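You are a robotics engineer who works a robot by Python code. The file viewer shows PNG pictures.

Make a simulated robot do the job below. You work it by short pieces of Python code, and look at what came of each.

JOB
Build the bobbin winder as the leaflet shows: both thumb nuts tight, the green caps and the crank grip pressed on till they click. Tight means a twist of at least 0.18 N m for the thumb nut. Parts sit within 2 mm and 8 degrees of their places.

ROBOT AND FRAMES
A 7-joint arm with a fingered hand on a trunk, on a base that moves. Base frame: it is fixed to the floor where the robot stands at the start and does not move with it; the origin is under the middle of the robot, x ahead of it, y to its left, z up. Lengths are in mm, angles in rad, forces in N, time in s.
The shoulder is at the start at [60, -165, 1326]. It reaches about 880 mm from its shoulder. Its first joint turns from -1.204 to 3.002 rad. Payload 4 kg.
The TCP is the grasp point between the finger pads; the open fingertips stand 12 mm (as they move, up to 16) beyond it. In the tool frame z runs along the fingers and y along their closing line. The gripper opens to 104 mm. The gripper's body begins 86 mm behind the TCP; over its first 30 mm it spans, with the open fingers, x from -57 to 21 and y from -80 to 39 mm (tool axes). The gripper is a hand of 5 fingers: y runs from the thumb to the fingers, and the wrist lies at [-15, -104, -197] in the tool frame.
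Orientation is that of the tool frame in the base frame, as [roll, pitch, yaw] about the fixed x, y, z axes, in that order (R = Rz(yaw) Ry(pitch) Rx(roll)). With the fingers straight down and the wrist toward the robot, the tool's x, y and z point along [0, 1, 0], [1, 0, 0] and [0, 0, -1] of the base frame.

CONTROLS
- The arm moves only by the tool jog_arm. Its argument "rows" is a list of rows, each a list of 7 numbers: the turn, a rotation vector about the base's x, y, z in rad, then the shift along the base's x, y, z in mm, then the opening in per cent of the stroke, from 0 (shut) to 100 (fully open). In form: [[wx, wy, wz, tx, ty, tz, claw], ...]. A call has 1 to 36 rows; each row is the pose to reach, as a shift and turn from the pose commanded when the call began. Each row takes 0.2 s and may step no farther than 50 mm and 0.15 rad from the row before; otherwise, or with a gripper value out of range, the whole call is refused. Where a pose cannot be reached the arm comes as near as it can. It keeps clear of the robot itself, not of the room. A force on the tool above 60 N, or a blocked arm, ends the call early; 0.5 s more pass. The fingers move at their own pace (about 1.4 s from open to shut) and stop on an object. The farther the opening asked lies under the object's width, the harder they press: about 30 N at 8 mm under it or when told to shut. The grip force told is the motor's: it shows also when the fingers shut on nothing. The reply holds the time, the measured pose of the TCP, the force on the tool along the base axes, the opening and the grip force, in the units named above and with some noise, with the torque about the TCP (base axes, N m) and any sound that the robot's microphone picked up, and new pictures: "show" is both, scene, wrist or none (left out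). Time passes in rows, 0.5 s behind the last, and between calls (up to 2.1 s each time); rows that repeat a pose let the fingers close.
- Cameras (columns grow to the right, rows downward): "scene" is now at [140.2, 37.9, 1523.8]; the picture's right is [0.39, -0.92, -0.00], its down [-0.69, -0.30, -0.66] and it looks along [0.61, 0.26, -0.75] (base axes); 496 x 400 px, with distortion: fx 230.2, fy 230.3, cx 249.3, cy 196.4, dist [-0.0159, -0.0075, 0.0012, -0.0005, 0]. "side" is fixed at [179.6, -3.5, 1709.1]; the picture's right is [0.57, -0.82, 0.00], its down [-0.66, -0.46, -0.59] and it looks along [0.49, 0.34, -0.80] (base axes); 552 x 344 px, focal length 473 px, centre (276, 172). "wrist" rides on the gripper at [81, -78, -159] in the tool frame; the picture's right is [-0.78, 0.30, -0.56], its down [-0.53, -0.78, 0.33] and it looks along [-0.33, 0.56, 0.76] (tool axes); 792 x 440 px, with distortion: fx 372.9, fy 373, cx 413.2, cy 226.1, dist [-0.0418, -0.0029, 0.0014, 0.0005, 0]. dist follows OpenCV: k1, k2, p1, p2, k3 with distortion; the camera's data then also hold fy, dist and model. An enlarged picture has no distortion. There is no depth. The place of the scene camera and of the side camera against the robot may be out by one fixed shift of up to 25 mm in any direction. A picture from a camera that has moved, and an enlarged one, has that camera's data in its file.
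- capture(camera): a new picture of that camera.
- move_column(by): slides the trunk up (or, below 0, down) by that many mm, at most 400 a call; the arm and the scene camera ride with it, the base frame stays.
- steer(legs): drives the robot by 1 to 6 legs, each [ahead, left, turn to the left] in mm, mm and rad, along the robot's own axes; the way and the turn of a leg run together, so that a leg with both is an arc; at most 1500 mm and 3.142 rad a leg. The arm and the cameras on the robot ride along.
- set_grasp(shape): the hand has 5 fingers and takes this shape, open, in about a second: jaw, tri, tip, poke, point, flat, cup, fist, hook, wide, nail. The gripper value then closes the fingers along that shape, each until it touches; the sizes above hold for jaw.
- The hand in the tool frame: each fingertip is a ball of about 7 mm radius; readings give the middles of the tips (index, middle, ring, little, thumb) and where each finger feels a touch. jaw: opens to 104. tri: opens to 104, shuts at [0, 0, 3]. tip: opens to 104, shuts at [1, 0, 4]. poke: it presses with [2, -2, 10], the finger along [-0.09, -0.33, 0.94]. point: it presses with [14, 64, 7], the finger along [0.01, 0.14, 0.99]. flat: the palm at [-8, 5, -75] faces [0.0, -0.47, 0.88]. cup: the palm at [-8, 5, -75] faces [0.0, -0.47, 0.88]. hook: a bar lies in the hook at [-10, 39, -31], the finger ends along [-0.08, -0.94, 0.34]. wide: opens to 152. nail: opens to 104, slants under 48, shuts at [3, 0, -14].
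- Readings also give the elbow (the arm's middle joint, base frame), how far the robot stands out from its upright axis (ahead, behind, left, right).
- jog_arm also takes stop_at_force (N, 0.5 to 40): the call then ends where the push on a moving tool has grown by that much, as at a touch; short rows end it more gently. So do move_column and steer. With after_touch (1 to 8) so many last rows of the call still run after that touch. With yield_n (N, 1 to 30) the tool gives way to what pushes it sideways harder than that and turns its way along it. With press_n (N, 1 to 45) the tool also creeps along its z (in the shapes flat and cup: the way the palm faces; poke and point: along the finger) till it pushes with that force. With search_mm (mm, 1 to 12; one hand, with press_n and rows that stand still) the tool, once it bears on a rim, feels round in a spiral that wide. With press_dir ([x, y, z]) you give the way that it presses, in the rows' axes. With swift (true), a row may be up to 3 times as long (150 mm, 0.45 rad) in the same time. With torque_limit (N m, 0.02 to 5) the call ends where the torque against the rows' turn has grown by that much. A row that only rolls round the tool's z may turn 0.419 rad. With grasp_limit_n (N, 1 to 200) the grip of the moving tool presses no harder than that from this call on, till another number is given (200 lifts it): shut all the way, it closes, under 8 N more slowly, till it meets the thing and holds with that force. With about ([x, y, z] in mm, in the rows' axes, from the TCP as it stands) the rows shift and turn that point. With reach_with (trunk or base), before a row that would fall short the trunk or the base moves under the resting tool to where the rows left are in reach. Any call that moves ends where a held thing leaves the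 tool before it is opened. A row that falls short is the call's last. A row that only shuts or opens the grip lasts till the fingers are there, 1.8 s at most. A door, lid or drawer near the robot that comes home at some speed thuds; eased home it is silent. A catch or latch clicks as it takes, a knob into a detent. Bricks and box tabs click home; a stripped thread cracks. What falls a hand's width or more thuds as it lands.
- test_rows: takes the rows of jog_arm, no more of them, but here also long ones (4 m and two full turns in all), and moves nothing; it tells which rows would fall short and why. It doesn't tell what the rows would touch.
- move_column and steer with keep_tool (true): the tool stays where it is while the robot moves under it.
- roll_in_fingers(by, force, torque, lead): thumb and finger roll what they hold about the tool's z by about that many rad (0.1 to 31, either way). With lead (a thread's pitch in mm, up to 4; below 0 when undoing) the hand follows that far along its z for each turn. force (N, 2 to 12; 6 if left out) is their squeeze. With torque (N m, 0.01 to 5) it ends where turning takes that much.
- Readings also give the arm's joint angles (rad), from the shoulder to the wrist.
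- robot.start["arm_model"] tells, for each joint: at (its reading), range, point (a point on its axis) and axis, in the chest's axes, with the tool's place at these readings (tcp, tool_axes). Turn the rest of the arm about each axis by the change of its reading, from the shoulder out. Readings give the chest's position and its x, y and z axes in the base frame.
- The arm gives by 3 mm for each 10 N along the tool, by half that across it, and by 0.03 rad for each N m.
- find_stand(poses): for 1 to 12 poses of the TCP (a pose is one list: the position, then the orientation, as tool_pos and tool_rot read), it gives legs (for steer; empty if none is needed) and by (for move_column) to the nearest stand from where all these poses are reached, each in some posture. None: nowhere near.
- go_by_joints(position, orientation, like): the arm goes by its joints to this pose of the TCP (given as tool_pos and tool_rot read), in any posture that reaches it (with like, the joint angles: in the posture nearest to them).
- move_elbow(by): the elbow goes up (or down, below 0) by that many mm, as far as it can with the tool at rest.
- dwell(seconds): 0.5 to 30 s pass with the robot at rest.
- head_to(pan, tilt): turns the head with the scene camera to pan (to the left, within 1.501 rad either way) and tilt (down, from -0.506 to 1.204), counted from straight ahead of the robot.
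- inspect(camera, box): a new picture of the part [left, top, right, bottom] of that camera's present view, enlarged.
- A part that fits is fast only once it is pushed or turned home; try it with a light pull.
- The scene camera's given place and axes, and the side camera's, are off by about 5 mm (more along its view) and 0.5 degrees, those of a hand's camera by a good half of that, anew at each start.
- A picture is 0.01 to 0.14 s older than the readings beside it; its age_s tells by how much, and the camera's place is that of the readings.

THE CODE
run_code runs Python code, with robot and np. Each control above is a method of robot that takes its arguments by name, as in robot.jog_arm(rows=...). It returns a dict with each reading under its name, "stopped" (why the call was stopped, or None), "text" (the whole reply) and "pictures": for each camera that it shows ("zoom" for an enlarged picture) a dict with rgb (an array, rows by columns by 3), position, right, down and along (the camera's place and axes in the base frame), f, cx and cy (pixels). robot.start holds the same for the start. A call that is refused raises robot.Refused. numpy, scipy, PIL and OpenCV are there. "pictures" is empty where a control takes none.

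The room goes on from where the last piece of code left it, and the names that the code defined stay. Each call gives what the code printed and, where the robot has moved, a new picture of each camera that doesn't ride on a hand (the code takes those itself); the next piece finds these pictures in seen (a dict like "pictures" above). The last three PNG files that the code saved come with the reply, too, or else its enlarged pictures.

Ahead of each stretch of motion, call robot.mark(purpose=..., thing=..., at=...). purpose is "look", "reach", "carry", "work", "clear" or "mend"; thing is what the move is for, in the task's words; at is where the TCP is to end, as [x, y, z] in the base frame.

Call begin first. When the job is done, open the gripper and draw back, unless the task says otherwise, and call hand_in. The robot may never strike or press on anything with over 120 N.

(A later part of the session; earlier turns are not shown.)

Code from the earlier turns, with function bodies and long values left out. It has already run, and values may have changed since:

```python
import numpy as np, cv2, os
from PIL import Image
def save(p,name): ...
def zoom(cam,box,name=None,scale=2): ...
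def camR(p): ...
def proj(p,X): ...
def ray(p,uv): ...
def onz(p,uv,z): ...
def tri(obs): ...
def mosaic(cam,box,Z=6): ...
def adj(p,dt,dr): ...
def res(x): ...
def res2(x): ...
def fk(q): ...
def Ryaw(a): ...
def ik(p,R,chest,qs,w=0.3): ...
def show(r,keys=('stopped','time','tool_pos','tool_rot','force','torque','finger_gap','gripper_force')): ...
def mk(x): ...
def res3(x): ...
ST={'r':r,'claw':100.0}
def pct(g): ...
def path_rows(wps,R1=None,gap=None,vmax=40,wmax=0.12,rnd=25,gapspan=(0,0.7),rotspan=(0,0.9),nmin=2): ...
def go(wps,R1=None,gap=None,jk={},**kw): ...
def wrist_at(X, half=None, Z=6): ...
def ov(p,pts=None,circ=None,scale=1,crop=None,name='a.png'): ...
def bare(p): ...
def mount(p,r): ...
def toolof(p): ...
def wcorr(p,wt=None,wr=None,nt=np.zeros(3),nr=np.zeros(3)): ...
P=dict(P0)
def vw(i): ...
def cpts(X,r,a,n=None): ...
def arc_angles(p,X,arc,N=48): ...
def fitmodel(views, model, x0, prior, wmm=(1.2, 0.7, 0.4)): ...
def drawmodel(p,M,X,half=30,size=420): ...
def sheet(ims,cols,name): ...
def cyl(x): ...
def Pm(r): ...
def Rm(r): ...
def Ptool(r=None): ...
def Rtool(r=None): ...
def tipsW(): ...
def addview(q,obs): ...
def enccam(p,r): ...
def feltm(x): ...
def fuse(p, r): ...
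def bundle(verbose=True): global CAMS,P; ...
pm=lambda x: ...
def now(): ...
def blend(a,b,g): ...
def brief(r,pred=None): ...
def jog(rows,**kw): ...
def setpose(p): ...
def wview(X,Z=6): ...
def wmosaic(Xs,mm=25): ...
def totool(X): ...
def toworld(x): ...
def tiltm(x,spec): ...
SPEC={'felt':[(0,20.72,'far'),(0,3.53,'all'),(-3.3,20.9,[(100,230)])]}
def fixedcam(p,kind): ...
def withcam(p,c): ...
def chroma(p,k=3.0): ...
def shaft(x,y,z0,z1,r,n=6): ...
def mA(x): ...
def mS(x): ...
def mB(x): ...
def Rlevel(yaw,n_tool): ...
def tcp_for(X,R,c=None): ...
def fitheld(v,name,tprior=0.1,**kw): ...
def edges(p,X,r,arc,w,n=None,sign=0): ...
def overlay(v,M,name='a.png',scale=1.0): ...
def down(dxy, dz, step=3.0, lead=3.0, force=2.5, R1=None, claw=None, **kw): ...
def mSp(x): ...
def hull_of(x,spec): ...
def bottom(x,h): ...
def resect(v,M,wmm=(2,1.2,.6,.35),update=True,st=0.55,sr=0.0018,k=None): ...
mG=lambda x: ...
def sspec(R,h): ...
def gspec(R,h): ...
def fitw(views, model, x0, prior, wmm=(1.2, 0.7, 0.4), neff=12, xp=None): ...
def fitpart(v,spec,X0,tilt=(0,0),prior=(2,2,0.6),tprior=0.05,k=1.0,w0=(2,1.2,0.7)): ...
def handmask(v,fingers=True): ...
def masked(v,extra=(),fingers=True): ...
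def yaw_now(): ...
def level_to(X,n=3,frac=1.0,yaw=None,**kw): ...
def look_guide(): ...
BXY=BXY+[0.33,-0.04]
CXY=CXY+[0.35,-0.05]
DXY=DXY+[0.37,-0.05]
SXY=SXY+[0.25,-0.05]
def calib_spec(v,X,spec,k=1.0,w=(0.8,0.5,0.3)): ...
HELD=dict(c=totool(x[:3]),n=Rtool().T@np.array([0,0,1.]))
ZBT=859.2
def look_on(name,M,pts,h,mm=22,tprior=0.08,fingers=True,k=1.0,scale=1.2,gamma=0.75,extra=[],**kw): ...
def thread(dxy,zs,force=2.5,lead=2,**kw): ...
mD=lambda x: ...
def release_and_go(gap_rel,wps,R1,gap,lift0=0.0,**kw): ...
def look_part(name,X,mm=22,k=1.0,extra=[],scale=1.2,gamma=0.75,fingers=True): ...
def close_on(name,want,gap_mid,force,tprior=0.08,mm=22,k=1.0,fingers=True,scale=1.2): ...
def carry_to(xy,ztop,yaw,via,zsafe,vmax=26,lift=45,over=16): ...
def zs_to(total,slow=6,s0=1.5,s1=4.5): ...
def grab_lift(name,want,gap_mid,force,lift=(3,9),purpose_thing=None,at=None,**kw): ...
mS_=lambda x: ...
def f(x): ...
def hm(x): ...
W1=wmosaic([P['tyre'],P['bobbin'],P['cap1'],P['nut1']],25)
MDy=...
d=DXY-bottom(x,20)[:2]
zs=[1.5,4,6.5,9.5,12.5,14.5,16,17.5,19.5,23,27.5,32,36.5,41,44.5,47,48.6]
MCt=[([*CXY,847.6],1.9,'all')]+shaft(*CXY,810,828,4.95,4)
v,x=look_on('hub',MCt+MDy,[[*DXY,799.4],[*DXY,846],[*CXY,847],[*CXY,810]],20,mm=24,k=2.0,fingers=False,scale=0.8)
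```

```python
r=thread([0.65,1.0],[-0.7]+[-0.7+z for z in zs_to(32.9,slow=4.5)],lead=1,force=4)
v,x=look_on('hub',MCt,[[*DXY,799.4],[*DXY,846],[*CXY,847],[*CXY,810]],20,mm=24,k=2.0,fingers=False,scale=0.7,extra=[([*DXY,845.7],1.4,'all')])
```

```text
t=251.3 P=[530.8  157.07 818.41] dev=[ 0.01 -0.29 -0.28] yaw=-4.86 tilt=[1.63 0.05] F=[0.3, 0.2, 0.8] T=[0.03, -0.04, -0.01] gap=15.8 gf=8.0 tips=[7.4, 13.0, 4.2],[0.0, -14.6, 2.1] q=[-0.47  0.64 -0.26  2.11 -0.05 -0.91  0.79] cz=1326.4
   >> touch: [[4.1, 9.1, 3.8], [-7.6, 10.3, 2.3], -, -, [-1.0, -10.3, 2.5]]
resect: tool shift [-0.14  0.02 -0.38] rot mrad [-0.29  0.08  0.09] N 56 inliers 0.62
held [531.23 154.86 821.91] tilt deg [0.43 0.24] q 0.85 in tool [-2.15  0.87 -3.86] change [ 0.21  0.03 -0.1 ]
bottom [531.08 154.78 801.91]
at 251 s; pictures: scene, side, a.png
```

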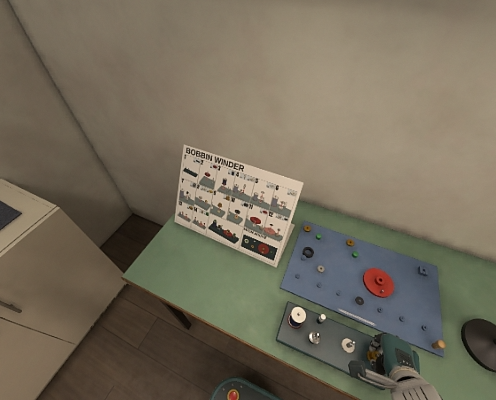

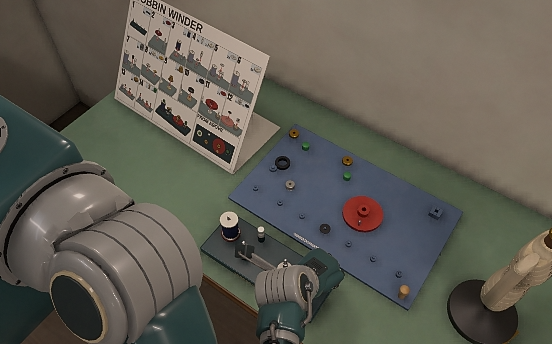

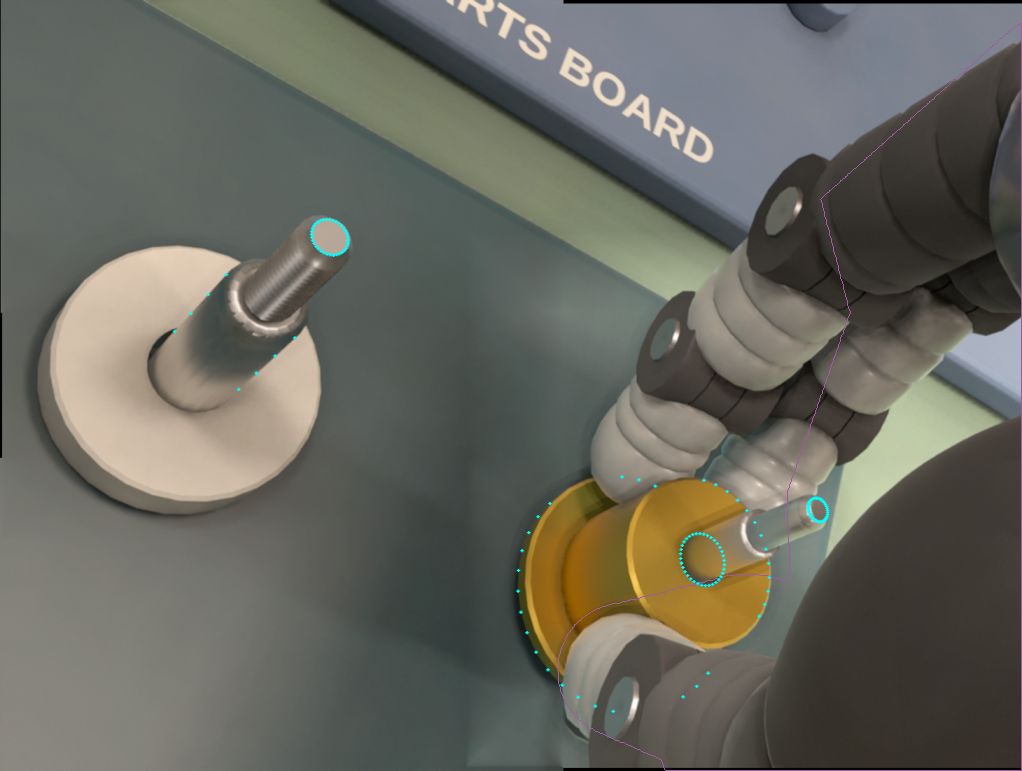

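```python
ps=zoom('side',[283-30,163-19,283+30,163+19]); ps=fixedcam(ps,'side')
pc=seen['scene']; u=proj(pc,[P['tyre']])[0]; pz=zoom('scene',[u[0]-41,u[1]-33,u[0]+41,u[1]+33])
def tm(x): 
    c=np.r_[x[:3]]
    return [(c,x[3],'all'),(c+[0,0,-0.3],x[4],[(-85,85)]),(c+[0,0,x[5]],x[4],[(130,200)]),(c+[0,0,x[5]],x[3],[(-50,50)])]
vs=[chroma(W1,1.0),chroma(ps,1.0)]
xx,q=fitmodel(vs,tm,[*P['tyre'],11.35,18.2,-9.5],[2,2,1,.5,.5,1.5],wmm=(2,1.2,.7,.4)); print(xx,q)
a=overlay(dict(W1,rgb=np.clip(255*(W1['rgb']/255.)**0.6,0,255).astype(np.uint8)),tm(xx),None,1.0); u=proj(W1,[xx[:3]])[0].astype(int)
Image.fromarray(a[u[1]-300:u[1]+330,max(0,u[0]-300):u[0]+330]).save('a.png')
overlay(dict(ps,rgb=np.clip(255*(ps['rgb']/255.)**0.6,0,255).astype(np.uint8)),tm(xx),'b.png',1.8)
```

```text
[761.69 382.21 800.07  11.38  18.31  -9.59] 0.7705882352941177
at 251 s; pictures: a.png, b.png
```

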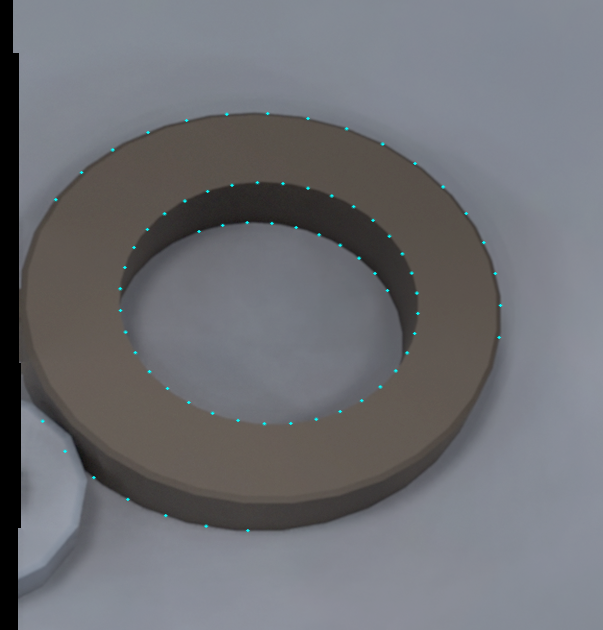

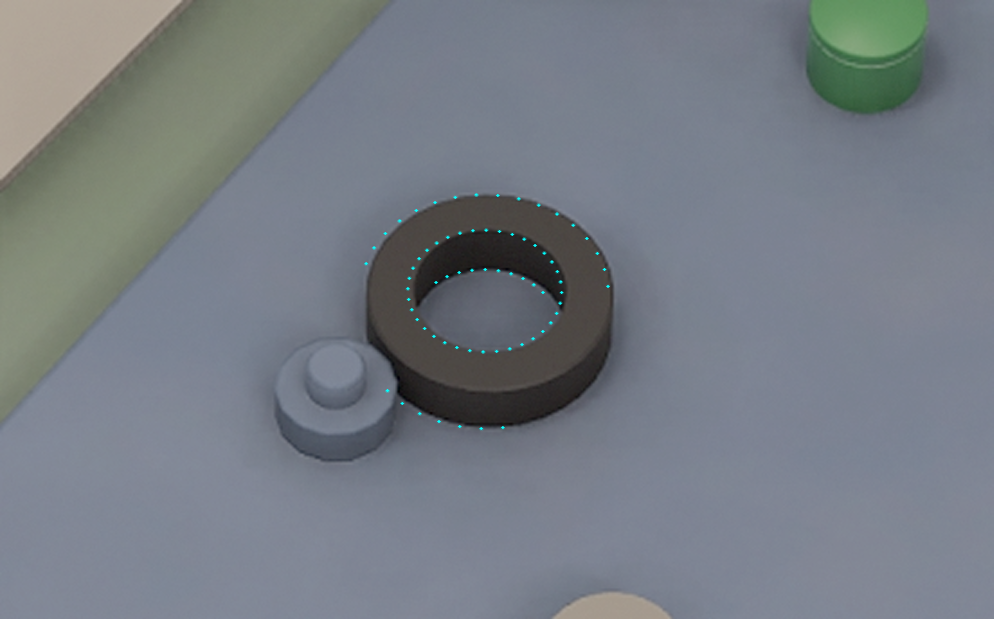

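```python
SPEC['tyre']=[(0,11.38,'all'),(-0.3,18.3,[(-85,85)]),(-9.6,18.3,[(110,250)]),(-9.6,11.38,[(-45,45)])]
robot.mark(purpose='clear',thing='brass hub',at=[531,157,875])
r=jog([[0,0,0,0,0,0,pct(30)],[0,0,0,0,0,1,pct(32)]])
TY=np.array([761.8,381.8,800.2]); R1=Ryaw(30); T=TY-R1@np.array([-0.5,0.6,4.5]); p=Ptool()
robot.mark(purpose='reach',thing='black tyre',at=list(map(float,T)))
r=go([p+[0,0,62],[640,230,885],T+[0,0,45],T],R1,gap=46,vmax=38,rnd=22,gapspan=(0.2,0.6),rotspan=(0.2,0.8))
v,x=look_part('tyre',TY,mm=34,k=1.0,gamma=0.6,scale=1.1); print(ST['r']['fingertips'])
```

```text
t=253.0 P=[530.62 157.09 818.91] dev=[-0.07  0.02 -0.23] yaw=-4.88 tilt=[1.6  0.07] F=[-0.5, 0.7, 0.2] T=[-0.03, 0.0, -0.02] gap=31.9 gf=0.0 tips=[8.7, 22.3, 3.9],[-0.5, -23.8, 2.9] q=[-0.47  0.64 -0.26  2.11 -0.05 -0.92  0.79] cz=1326.4
t=256.7 P=[761.12 382.5  804.55] dev=[ 0.18  1.13 -0.29] yaw=29.96 tilt=[ 0.02 -0.08] F=[-0.3, 0.7, 0.9] T=[-0.02, 0.0, 0.03] gap=44.7 gf=0.1 tips=[9.0, 30.2, 4.1],[-1.1, -29.9, 3.0] q=[ 0.46  0.22 -0.73  1.31  0.38 -0.89  0.12] cz=1325.9
part [761.54 381.1  799.56] 0.94 in tool [-1.42 -0.33  4.99] tips mid [3.95 0.15 3.55]
[[9.0, 30.2, 4.1], [-9.6, 30.7, 4.4], [-25.2, -6.5, -55.2], [-36.3, -8.1, -62.4], [-1.1, -29.9, 3.0]]
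at 257 s; pictures: scene, side, a.png
```

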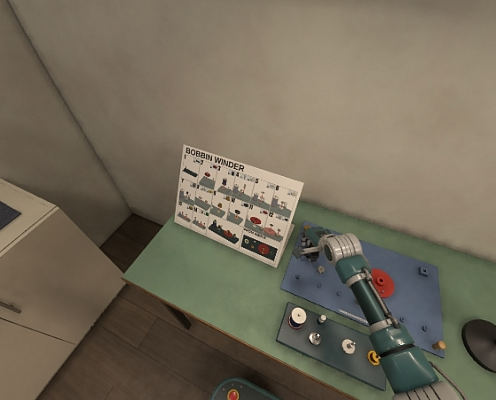

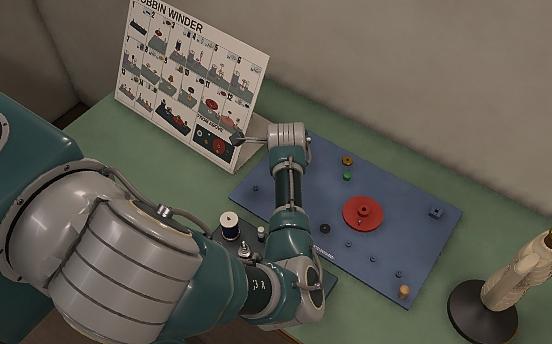

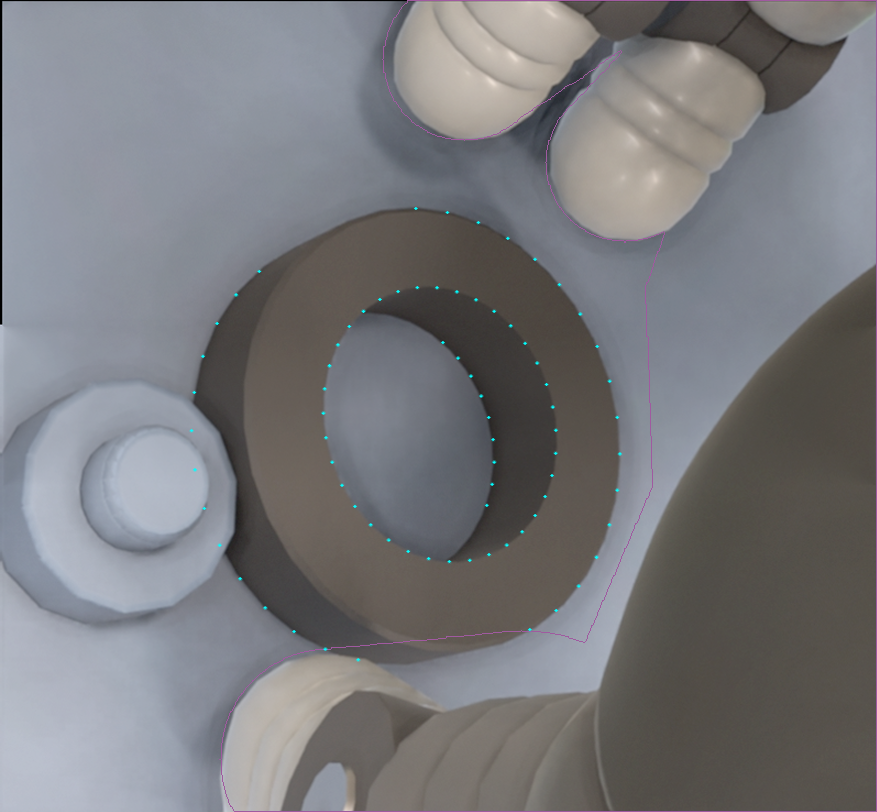

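```python
SPEC['tyre']=[(0,11.38,'all'),(-0.3,18.3,[(-85,85)]),(-9.6,18.3,[(110,150),(205,250)]),(-9.6,11.38,[(-45,45)])]
X=toworld(HELD['c']); d=Rtool()@(HELD['c']-np.array([-0.4,0.7,1.7]))
r=jog([[0,0,0,d[0],d[1],d[2]*0.55,pct(42)],[0,0,0,*d,pct(39)]],stop_at_force=2.0)
HELD['c']=totool(X)
r=jog([[0,0,0,0,0,0,0]],grasp_limit_n=7)
HELD.update(c=totool(X),n=Rtool().T@np.array([0,0,1.]))
v,x=look_on('tyre',[],[],9.8,mm=34,gamma=0.6,fingers=False,scale=1.0,tprior=0.06)
```

```text
t=257.6 P=[760.99 381.25 801.25] dev=[ 0.5   0.3  -0.03] yaw=29.92 tilt=[ 0.05 -0.07] F=[0.3, 0.1, -0.6] T=[-0.02, 0.0, 0.03] gap=37.8 gf=0.0 tips=[9.5, 26.2, 3.9],[0.4, -27.2, 3.1] q=[ 0.46  0.22 -0.73  1.3   0.39 -0.88  0.11] cz=1325.9
t=258.5 P=[761.1  381.29 801.26] dev=[0.23 0.08 0.03] yaw=29.89 tilt=[ 0.06 -0.08] F=[-0.2, 0.0, 0.6] T=[-0.02, 0.0, 0.0] gap=30.7 gf=7.1 tips=[8.3, 21.5, 3.9],[-0.7, -24.0, 3.2] q=[ 0.46  0.22 -0.73  1.3   0.39 -0.88  0.11] cz=1325.9
   >> mean force: [0.25, 0.1, 0.23]
   >> touch: [[7.5, 16.0, 4.6], [-7.3, 17.2, 3.5], -, -, [-1.0, -18.6, 2.5]]
held [760.9  380.78 799.81] tilt deg [-0.35 -0.07] q 0.98 in tool [-0.34 -0.43  1.46] change [ 0.04 -0.72 -0.24]
bottom [760.96 380.79 790.01]
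at 258 s; pictures: scene, side, a.png
```

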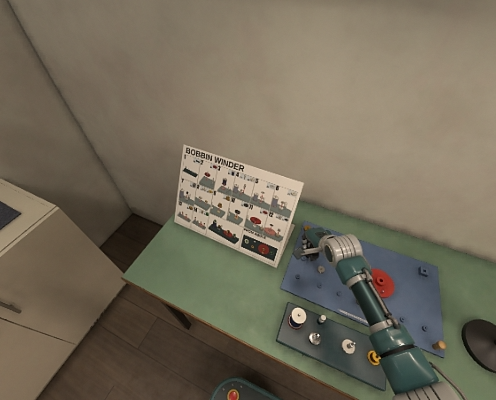

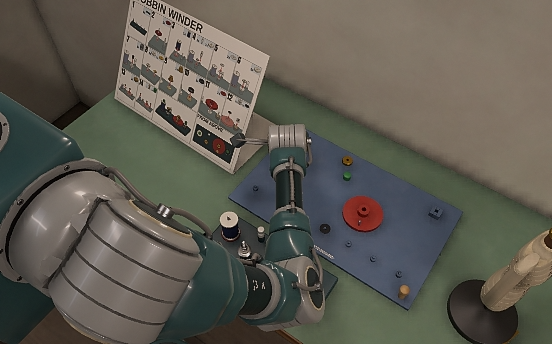

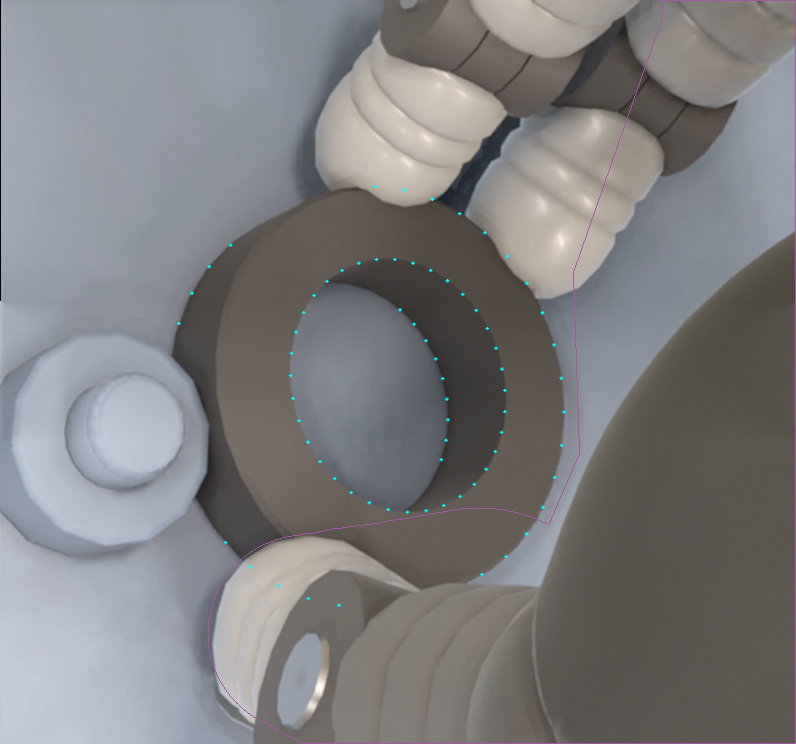

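```python
robot.mark(purpose='carry',thing='black tyre over the hub on D',at=[531.5,155,816.5])
r=jog([[0,0,0,0.1,-0.05,3,0],[0,0,0,0.4,-0.2,9,0],[0,0,0,0.6,-0.3,15,0]])
SPEC['tyre']=[(0,11.38,'all'),(-0.3,18.3,[(-20,85)]),(-9.6,18.3,[(110,250)]),(-9.6,11.38,[(-45,45)])]
v,x=look_on('tyre',[],[],9.8,mm=34,gamma=0.6,fingers=False,scale=1.0,tprior=0.08)
```

```text
t=259.5 P=[761.72 381.03 816.38] dev=[0.03 0.09 0.24] yaw=29.91 tilt=[ 0.07 -0.09] F=[0.8, 0.5, -1.0] T=[0.02, -0.03, 0.03] gap=28.8 gf=7.0 tips=[8.3, 21.5, 3.9],[-0.7, -24.0, 3.2] q=[ 0.46  0.24 -0.73  1.35  0.39 -0.92  0.12] cz=1325.9
   >> touch: [[6.6, 16.1, 4.4], [-6.7, 16.9, 4.2], -, -, [-1.0, -17.6, 3.1]]
held [761.58 380.51 814.8 ] tilt deg [0.09 0.06] q 0.97 in tool [-0.38 -0.38  1.59] change [-0.04  0.05  0.13]
bottom [761.56 380.51 805.  ]
at 260 s; pictures: scene, side, a.png
```

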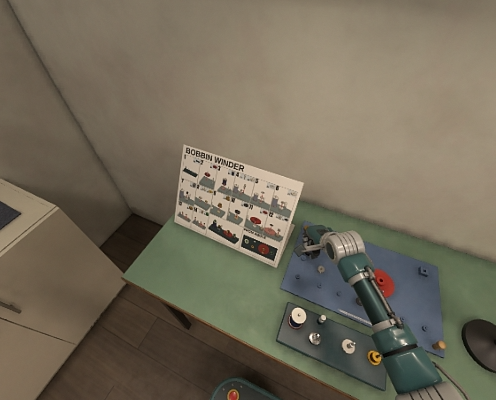

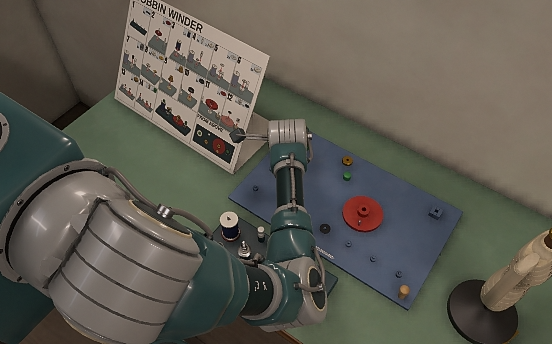

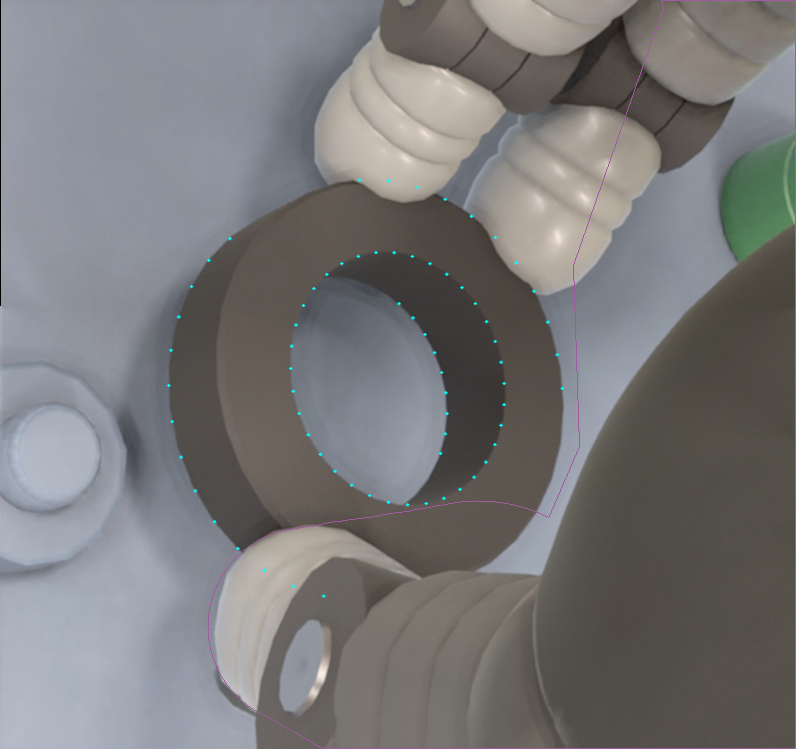

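```python
r=carry_to(DXY,836.5,0,[630,215],868,vmax=26,lift=35,over=36)
MH=[([*DXY,802.5],15.76,[(110,250)]),([*DXY,805.3],15.72,[(60,85),(275,300)]),([*DXY,845.7],1.35,'all')]
v,x=look_on('tyre',MCt+MH[:2],[[*DXY,799.4],[*DXY,846],[*CXY,847],[*CXY,810]],9.8,mm=26,gamma=0.6,fingers=False,scale=0.8,extra=MH[2:]+[([*DXY,821.8],10.82,'all')])
```

```text
t=264.2 P=[532.   155.07 838.14] dev=[ 0.32 -0.53  0.12] yaw=0.11 tilt=[-0.01 -0.09] F=[-0.4, 0.4, 0.2] T=[0.01, 0.05, -0.03] gap=28.7 gf=7.1 tips=[8.3, 21.5, 3.9],[-0.5, -23.7, 2.6] q=[-0.45  0.73 -0.26  2.16  0.08 -0.94  0.72] cz=1329.3
   >> touch: [[7.6, 15.6, 4.3], [-6.6, 17.2, 4.1], -, -, [-1.0, -17.6, 2.7]]
resect: tool shift [-0.51 -0.47 -0.64] rot mrad [-0.06  0.16  0.25] N 71 inliers 0.59
held [531.14 153.85 835.81] tilt deg [ 0.27 -0.37] q 0.97 in tool [-0.74 -0.36  1.7 ] change [-0.37  0.02  0.11]
bottom [531.09 153.91 826.01]
at 264 s; pictures: scene, side, a.png
```

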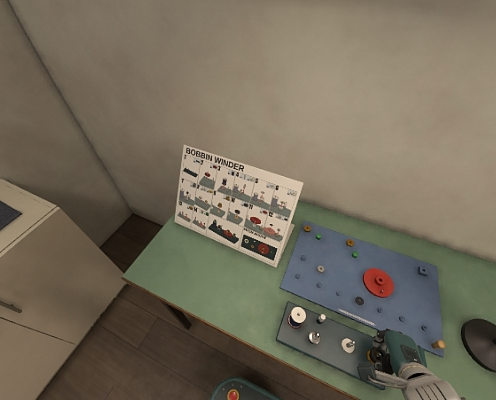

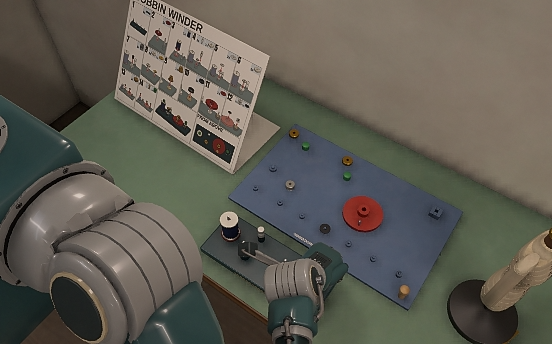

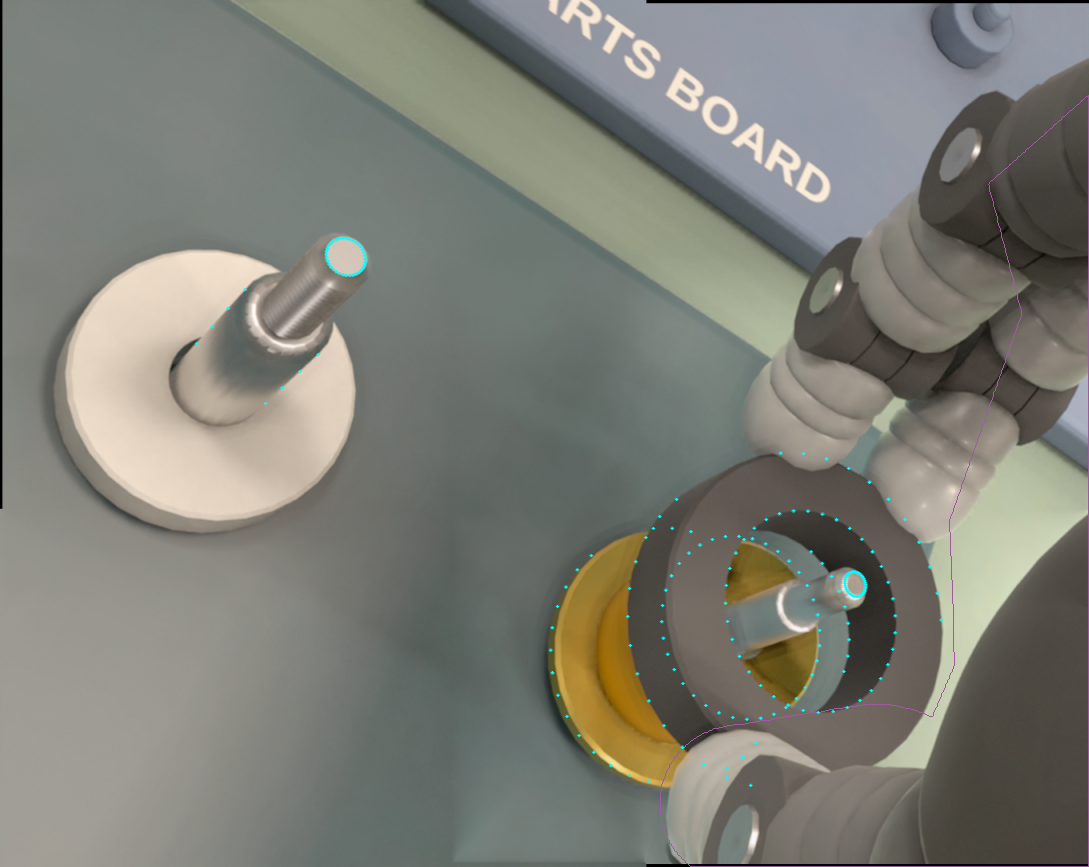

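```python
r=thread([0.2,1.0],[0.6,2,3.2,4.4,5.8,7.5,10,13,16,18.5,20.3],lead=2,force=3.5)
MH2=[([*DXY,845.7],1.35,'all')]
v,x=look_on('tyre',MCt,[[*DXY,799.4],[*DXY,846],[*CXY,847],[*CXY,810]],9.8,mm=26,gamma=0.6,fingers=False,scale=0.7,extra=MH2+[([*DXY,821.8],10.82,'all')])
```

```text
t=266.7 P=[531.71 155.46 817.33] dev=[ 0.04 -0.27  0.24] yaw=0.18 tilt=[-0.1  -0.12] F=[0.4, -0.4, 0.2] T=[-0.02, -0.01, 0.01] gap=28.1 gf=7.0 tips=[8.9, 20.4, 5.5],[0.1, -24.0, 3.2] q=[-0.44  0.7  -0.28  2.1   0.05 -0.89  0.71] cz=1329.3
   >> touch: [[7.0, 15.8, 5.4], [-6.8, 17.0, 4.6], -, -, [-1.2, -17.8, 2.6]]
resect: tool shift [ 0.06  0.05 -0.21] rot mrad [-0.23  0.14 -0.04] N 56 inliers 0.7
held [531.29 155.21 815.75] tilt deg [0.71 0.36] q 0.85 in tool [-0.3  -0.49  1.37] change [ 0.44 -0.13 -0.33]
bottom [531.17 155.15 805.95]
at 267 s; pictures: scene, side, a.png
```

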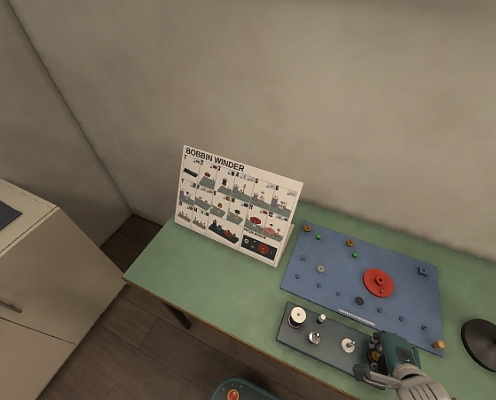

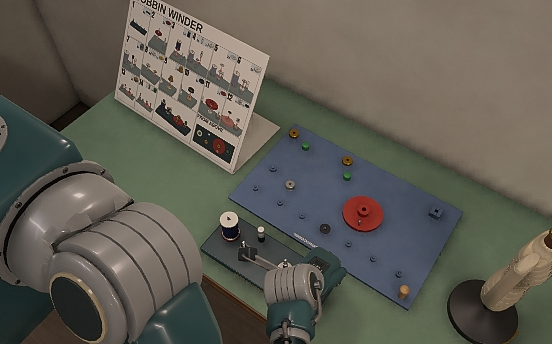

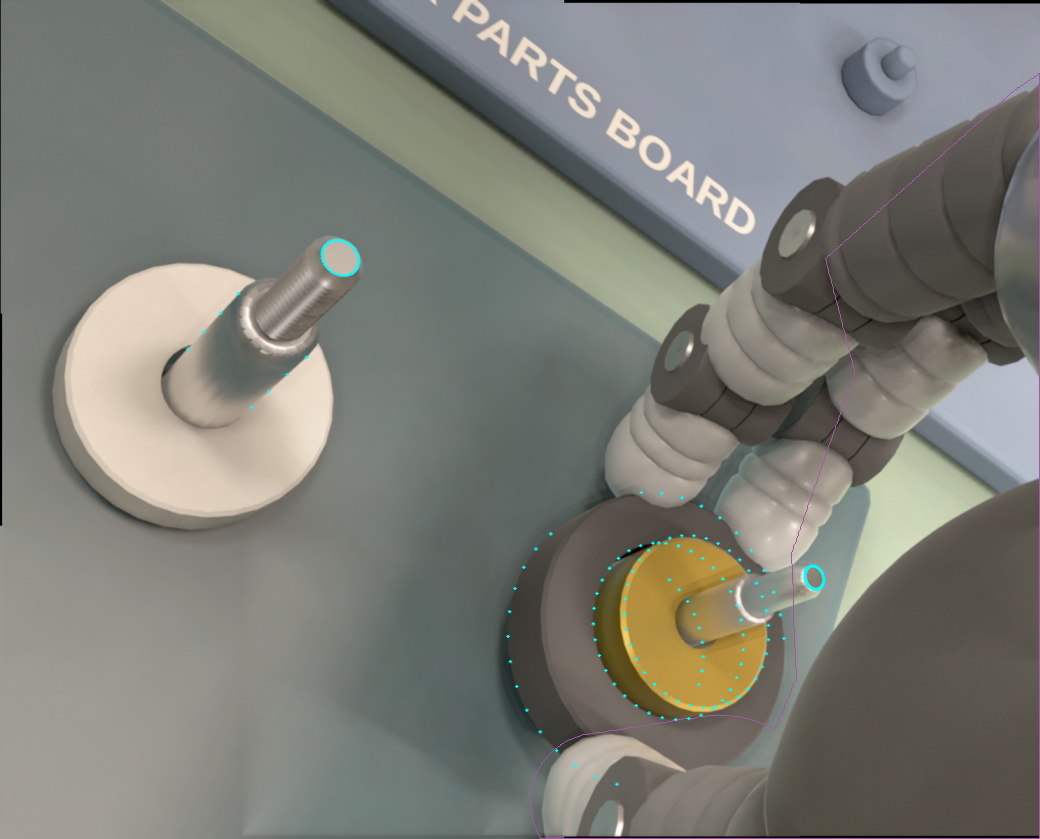

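```python
robot.mark(purpose='clear',thing='black tyre',at=[531.7,154.6,870])
r=jog([[0,0,0,0.1,-0.9,-0.5,0],[0,0,0,0.1,-0.9,-0.5,pct(42)],[0,0,0,0.1,-0.9,1,pct(42)]])
WH=np.array([745.8,153.3,814.3]); R1=Ryaw(-30); T=WH-R1@np.array([-0.5,0.8,2.0]); p=Ptool()
robot.mark(purpose='reach',thing='red wheel',at=list(map(float,T-[0,0,3])))
r=go([p+[0,0,58],[640,154,880],T+[0,0,40],T],R1,gap=38,vmax=36,rnd=22,gapspan=(0.2,0.6),rotspan=(0.2,0.8))
v=masked(wmosaic([WH,WH+[0,0,-20]],52),fingers=False); overlay(v,[],'a.png',0.8); print(ST['r']['fingertips'],v['rgb'].shape)
```

```text
t=268.5 P=[531.89 154.54 817.92] dev=[ 0.03 -0.15 -0.39] yaw=0.22 tilt=[-0.14 -0.14] F=[0.3, -0.1, 0.0] T=[-0.01, 0.01, -0.01] gap=40.9 gf=0.0 tips=[9.1, 28.1, 3.5],[-0.2, -29.0, 2.3] q=[-0.44  0.7  -0.28  2.1   0.06 -0.89  0.71] cz=1329.3
t=271.3 P=[746.06 154.21 817.06] dev=[1.41 0.16 1.52] yaw=-30.12 tilt=[-0.02  0.07] F=[0.1, 0.1, 0.0] T=[-0.03, 0.03, 0.0] gap=38.0 gf=0.0 tips=[9.0, 26.2, 3.3],[0.3, -26.6, 3.7] q=[ 0.23  0.34 -0.36  1.52 -0.12 -1.22  0.93] cz=1327.8
[[9.0, 26.2, 3.3], [-9.2, 27.6, 3.7], [-25.5, -7.5, -55.7], [-37.0, -7.3, -62.0], [0.3, -26.6, 3.7]] (1139, 1215, 3)
at 271 s; pictures: scene, side, a.png
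```

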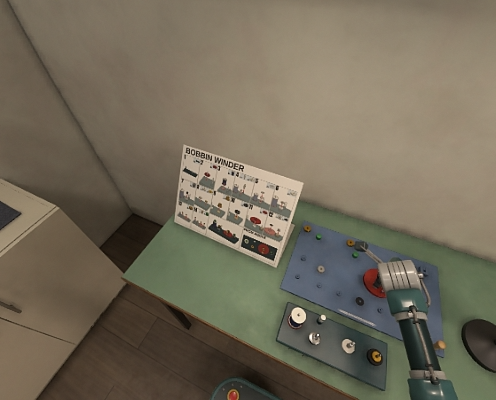

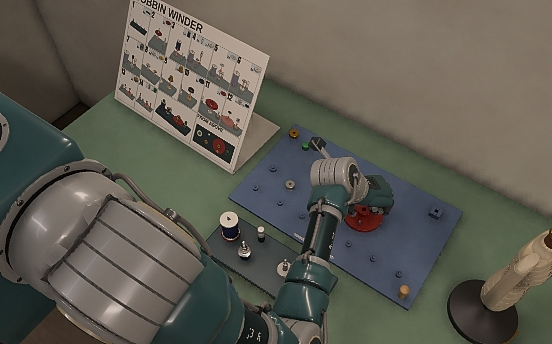

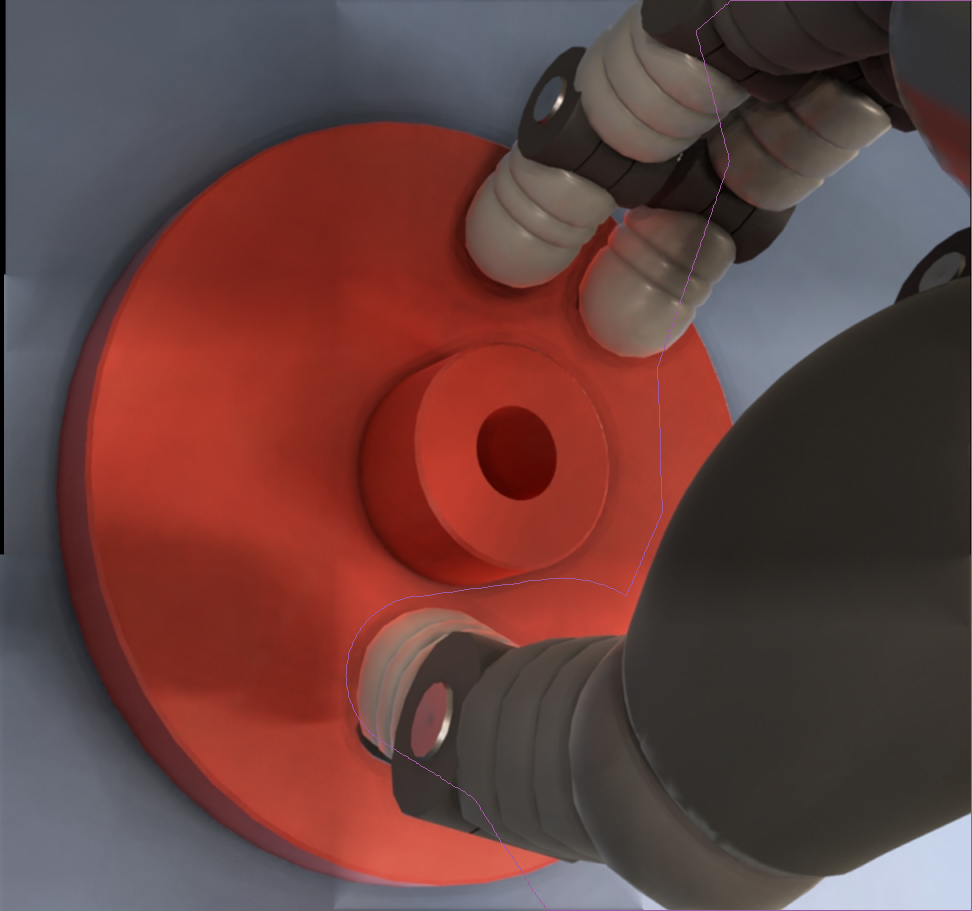

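```python
def wm(x):
    c=np.r_[x[:3]]
    return [(c,x[3],'all'),(c+[0,0,x[4]],x[5],[(110,240)]),(c+[0,0,x[6]],x[7],[(30,85),(255,275)]),(c+[0,0,x[8]],x[7],[(125,235)]),(c+[0,0,x[6]+0.6],x[7]-0.7,[(125,235)])]
vc=chroma(v,1.5)
xx,q=fitmodel([vc],wm,[*WH,5.3,-14,13,-14.6,45.6,-23.6],[2,2,.3,.1,1,.3,1,.6,.5],wmm=(2,1.2,.7,.4)); print(xx,q); overlay(v,wm(xx),'a.png',0.85); print(totool(xx[:3]))
```

```text
[746.08 153.48 814.28   5.3  -14.54  12.65 -15.63  45.51 -21.78] 0.9
[-0.63  0.39  2.78]
at 271 s; pictures: a.png
```

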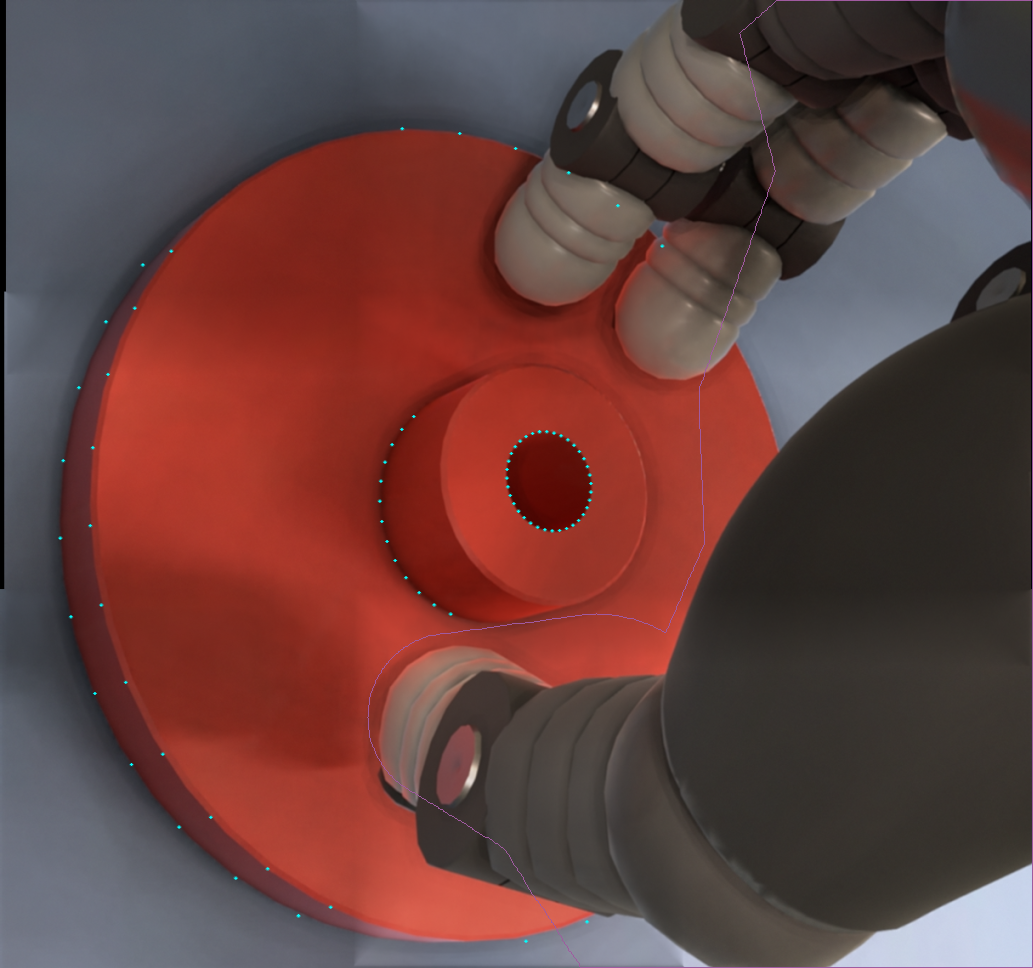

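```python
def wm(x):
    c=np.r_[x[:3]]
    return [(c,x[3],'all'),(c+[0,0,x[4]],x[5],[(110,240)]),(c+[0,0,x[6]],x[7],[(55,70),(70,95),(258,275)]),(c+[0,0,x[8]],x[7],[(120,245)]),(c+[0,0,x[6]],x[7],[(120,245)]),(c+[0,0,-0.5],x[5],[(130,250),(-60,10)])]
for R0 in (44.5,45.0):
    xx,q=fitmodel([vc],wm,[746.08,153.48,814.28,5.3,-14,12.9,-14.6,R0,-23.3],[1,1,.3,.1,1,.3,1,.6,.5],wmm=(1.0,.7,.4,.3)); print(xx,q)
overlay(v,wm(xx),'a.png',0.85); print(totool(xx[:3]))
```

```text
[746.08 153.49 814.3    5.3  -13.82  13.01 -14.47  44.91 -23.34] 0.9318181818181818
[746.09 153.47 814.28   5.3  -13.83  13.01 -14.48  44.91 -23.36] 0.9318181818181818
[-0.63  0.4   2.78]
at 271 s; pictures: a.png
```

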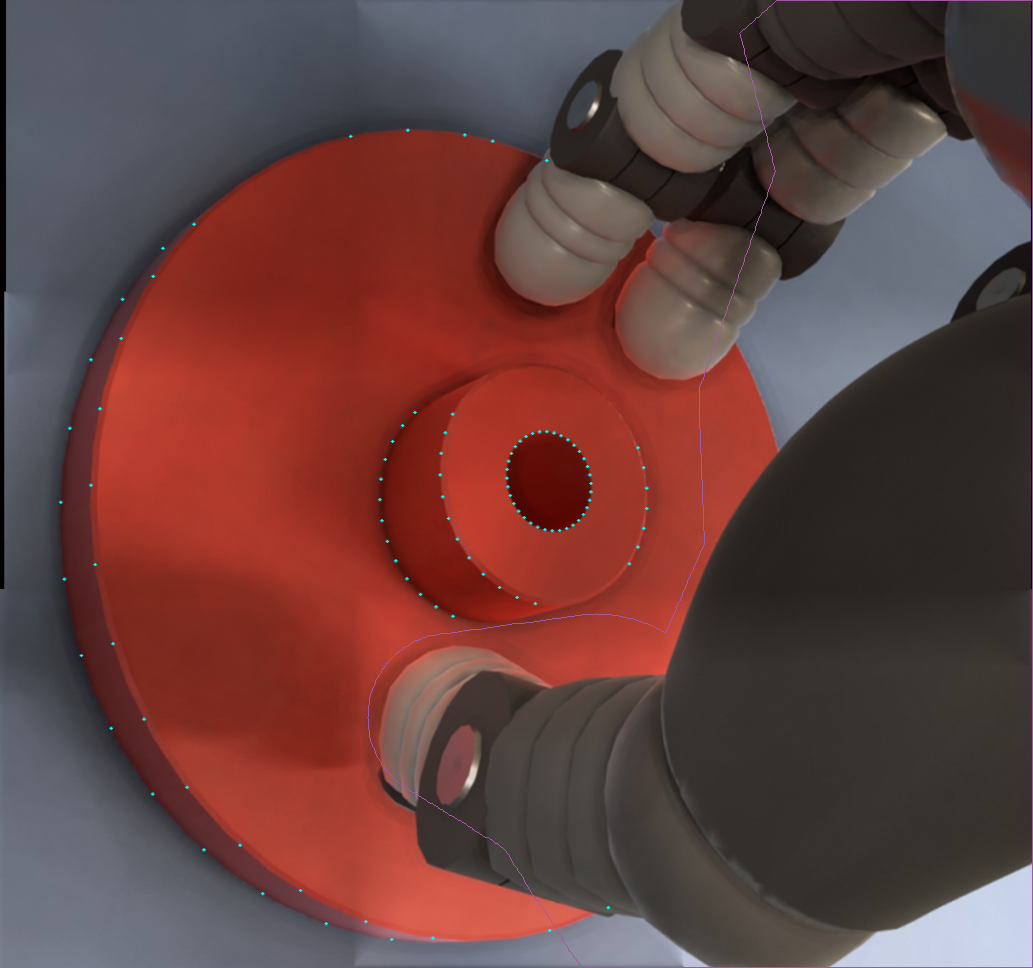

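```python
SPEC['wheel']=[(0,5.3,'all'),(-13.85,13.0,[(110,215)]),(-14.48,44.91,[(62,95),(120,245),(258,272)]),(-23.35,44.91,[(120,245)]),(-0.5,13.0,[(130,230)])]
HELD.update(c=totool(xx[:3]),n=Rtool().T@np.array([0,0,1.]))
out=grab_lift('wheel',[-0.4,0.4,-1.1],28,14,purpose_thing='red wheel onto axle C',at=[531.5,219,829.5],k=1.5,mm=56,fingers=False,scale=0.7)
```

```text
t=272.7 P=[746.08 154.1  813.07] dev=[ 0.28  0.15 -0.22] yaw=-30.21 tilt=[-0.04  0.11] F=[0.0, 0.3, 1.0] T=[0.0, 0.0, 0.0] gap=20.0 gf=7.9 tips=[8.9, 13.6, 4.3],[-0.6, -19.9, 3.2] q=[ 0.23  0.33 -0.36  1.51 -0.12 -1.2   0.94] cz=1327.8
   >> touch: [[6.8, 9.6, 4.6], [-5.3, 9.8, 4.7], -, -, [0.1, -14.2, 2.9]]
held [744.41 154.45 814.16] tilt deg [ 0.01 -0.  ] q 0.99 in tool [-0.54 -1.63 -1.09] change [-0.   -1.94  0.12]
t=273.6 P=[745.73 154.15 821.89] dev=[-0.7   0.1  -0.35] yaw=-30.24 tilt=[-0.1   0.14] F=[1.2, 0.0, -1.6] T=[-0.03, -0.01, -0.01] gap=19.1 gf=14.4 tips=[8.9, 13.6, 4.3],[-0.7, -19.4, 1.7] q=[ 0.23  0.34 -0.36  1.54 -0.11 -1.23  0.93] cz=1327.8
   >> touch: [[7.0, 9.0, 4.1], [-8.0, 10.3, 3.5], -, -, [-1.0, -14.2, 2.7]]
held [744.59 154.14 823.  ] tilt deg [ 0.24 -1.43] q 1.0 in tool [-0.58 -0.98 -1.11] change [-0.04  0.65 -0.02]
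bottom [744.58 154.24 819.01]
at 274 s; pictures: scene, side, a.png
```

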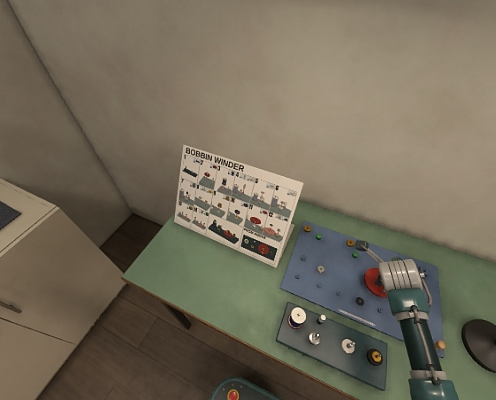

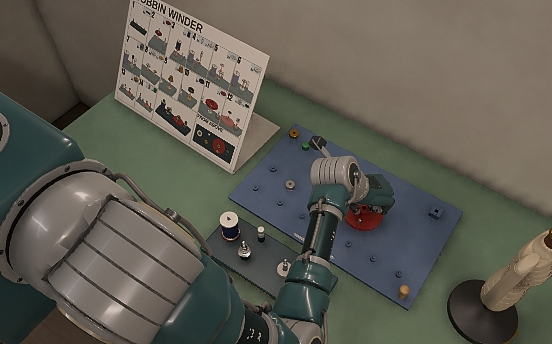

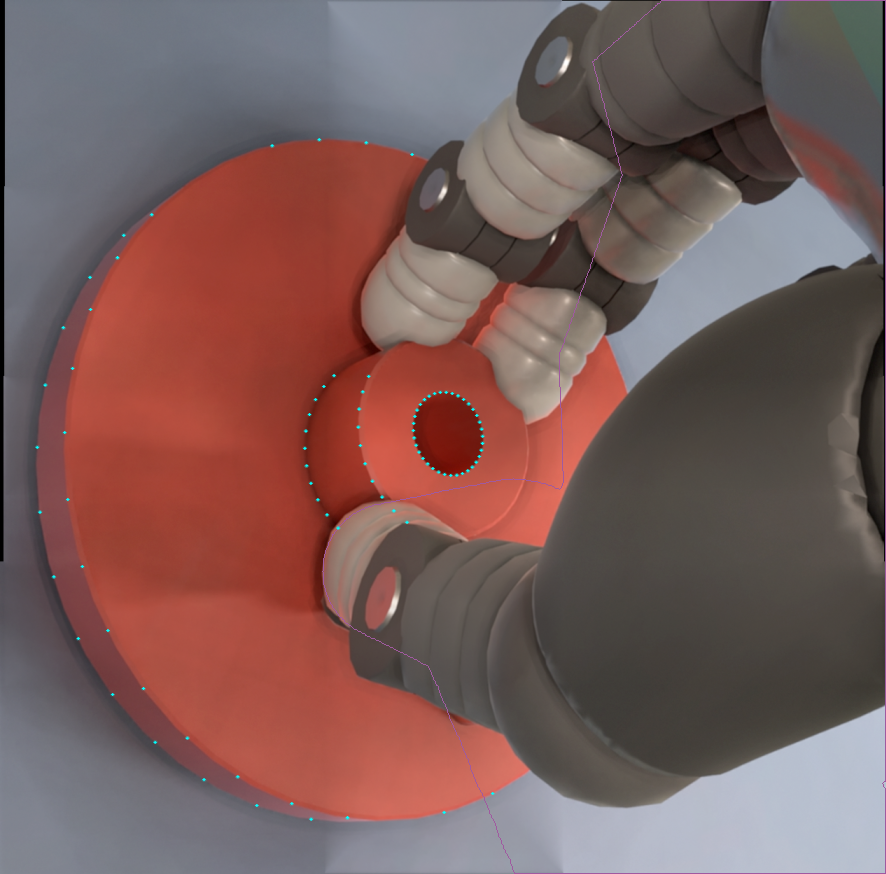

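```python
r=carry_to(CXY,877,-42.4,[630,195],890,vmax=26,lift=45,over=12)
v=wmosaic([toworld(HELD['c']),[*CXY,806],[*BXY,859],[*SXY,846],[*SXY,800],[*BXY,800],[500,180,860]],26)
Mtest=[([*BXY,ZBT],1.9,'all'),([*SXY,844.8],6.78,'all'),([*SXY,799.6],7.9,'all'),([*BXY,799.4],10.9,'all'),([*CXY,799.8],15.9,[(110,250)])]
n=Rtool()@HELD['n']; x=np.r_[toworld(HELD['c']),n[:2]/n[2]]
overlay(v,Mtest+tiltm(x,SPEC['wheel']),'a.png',0.55); print(v['rgb'].shape)
```

```text
t=277.0 P=[532.62 218.76 876.19] dev=[0.12 0.14 0.59] yaw=-42.32 tilt=[ 0.02 -1.44] F=[0.1, -0.1, -2.1] T=[0.01, 0.01, -0.02] gap=18.7 gf=14.6 tips=[7.6, 14.6, 3.7],[-0.7, -19.4, 1.7] q=[-0.25  0.31 -0.49  2.21 -0.51 -1.66  1.21] cz=1327.8
   >> touch: [[6.7, 9.1, 4.0], [-7.8, 9.9, 3.8], -, -, [0.0, -13.9, 2.7]]
(1267, 2059, 3)
at 277 s; pictures: scene, side, a.png
```

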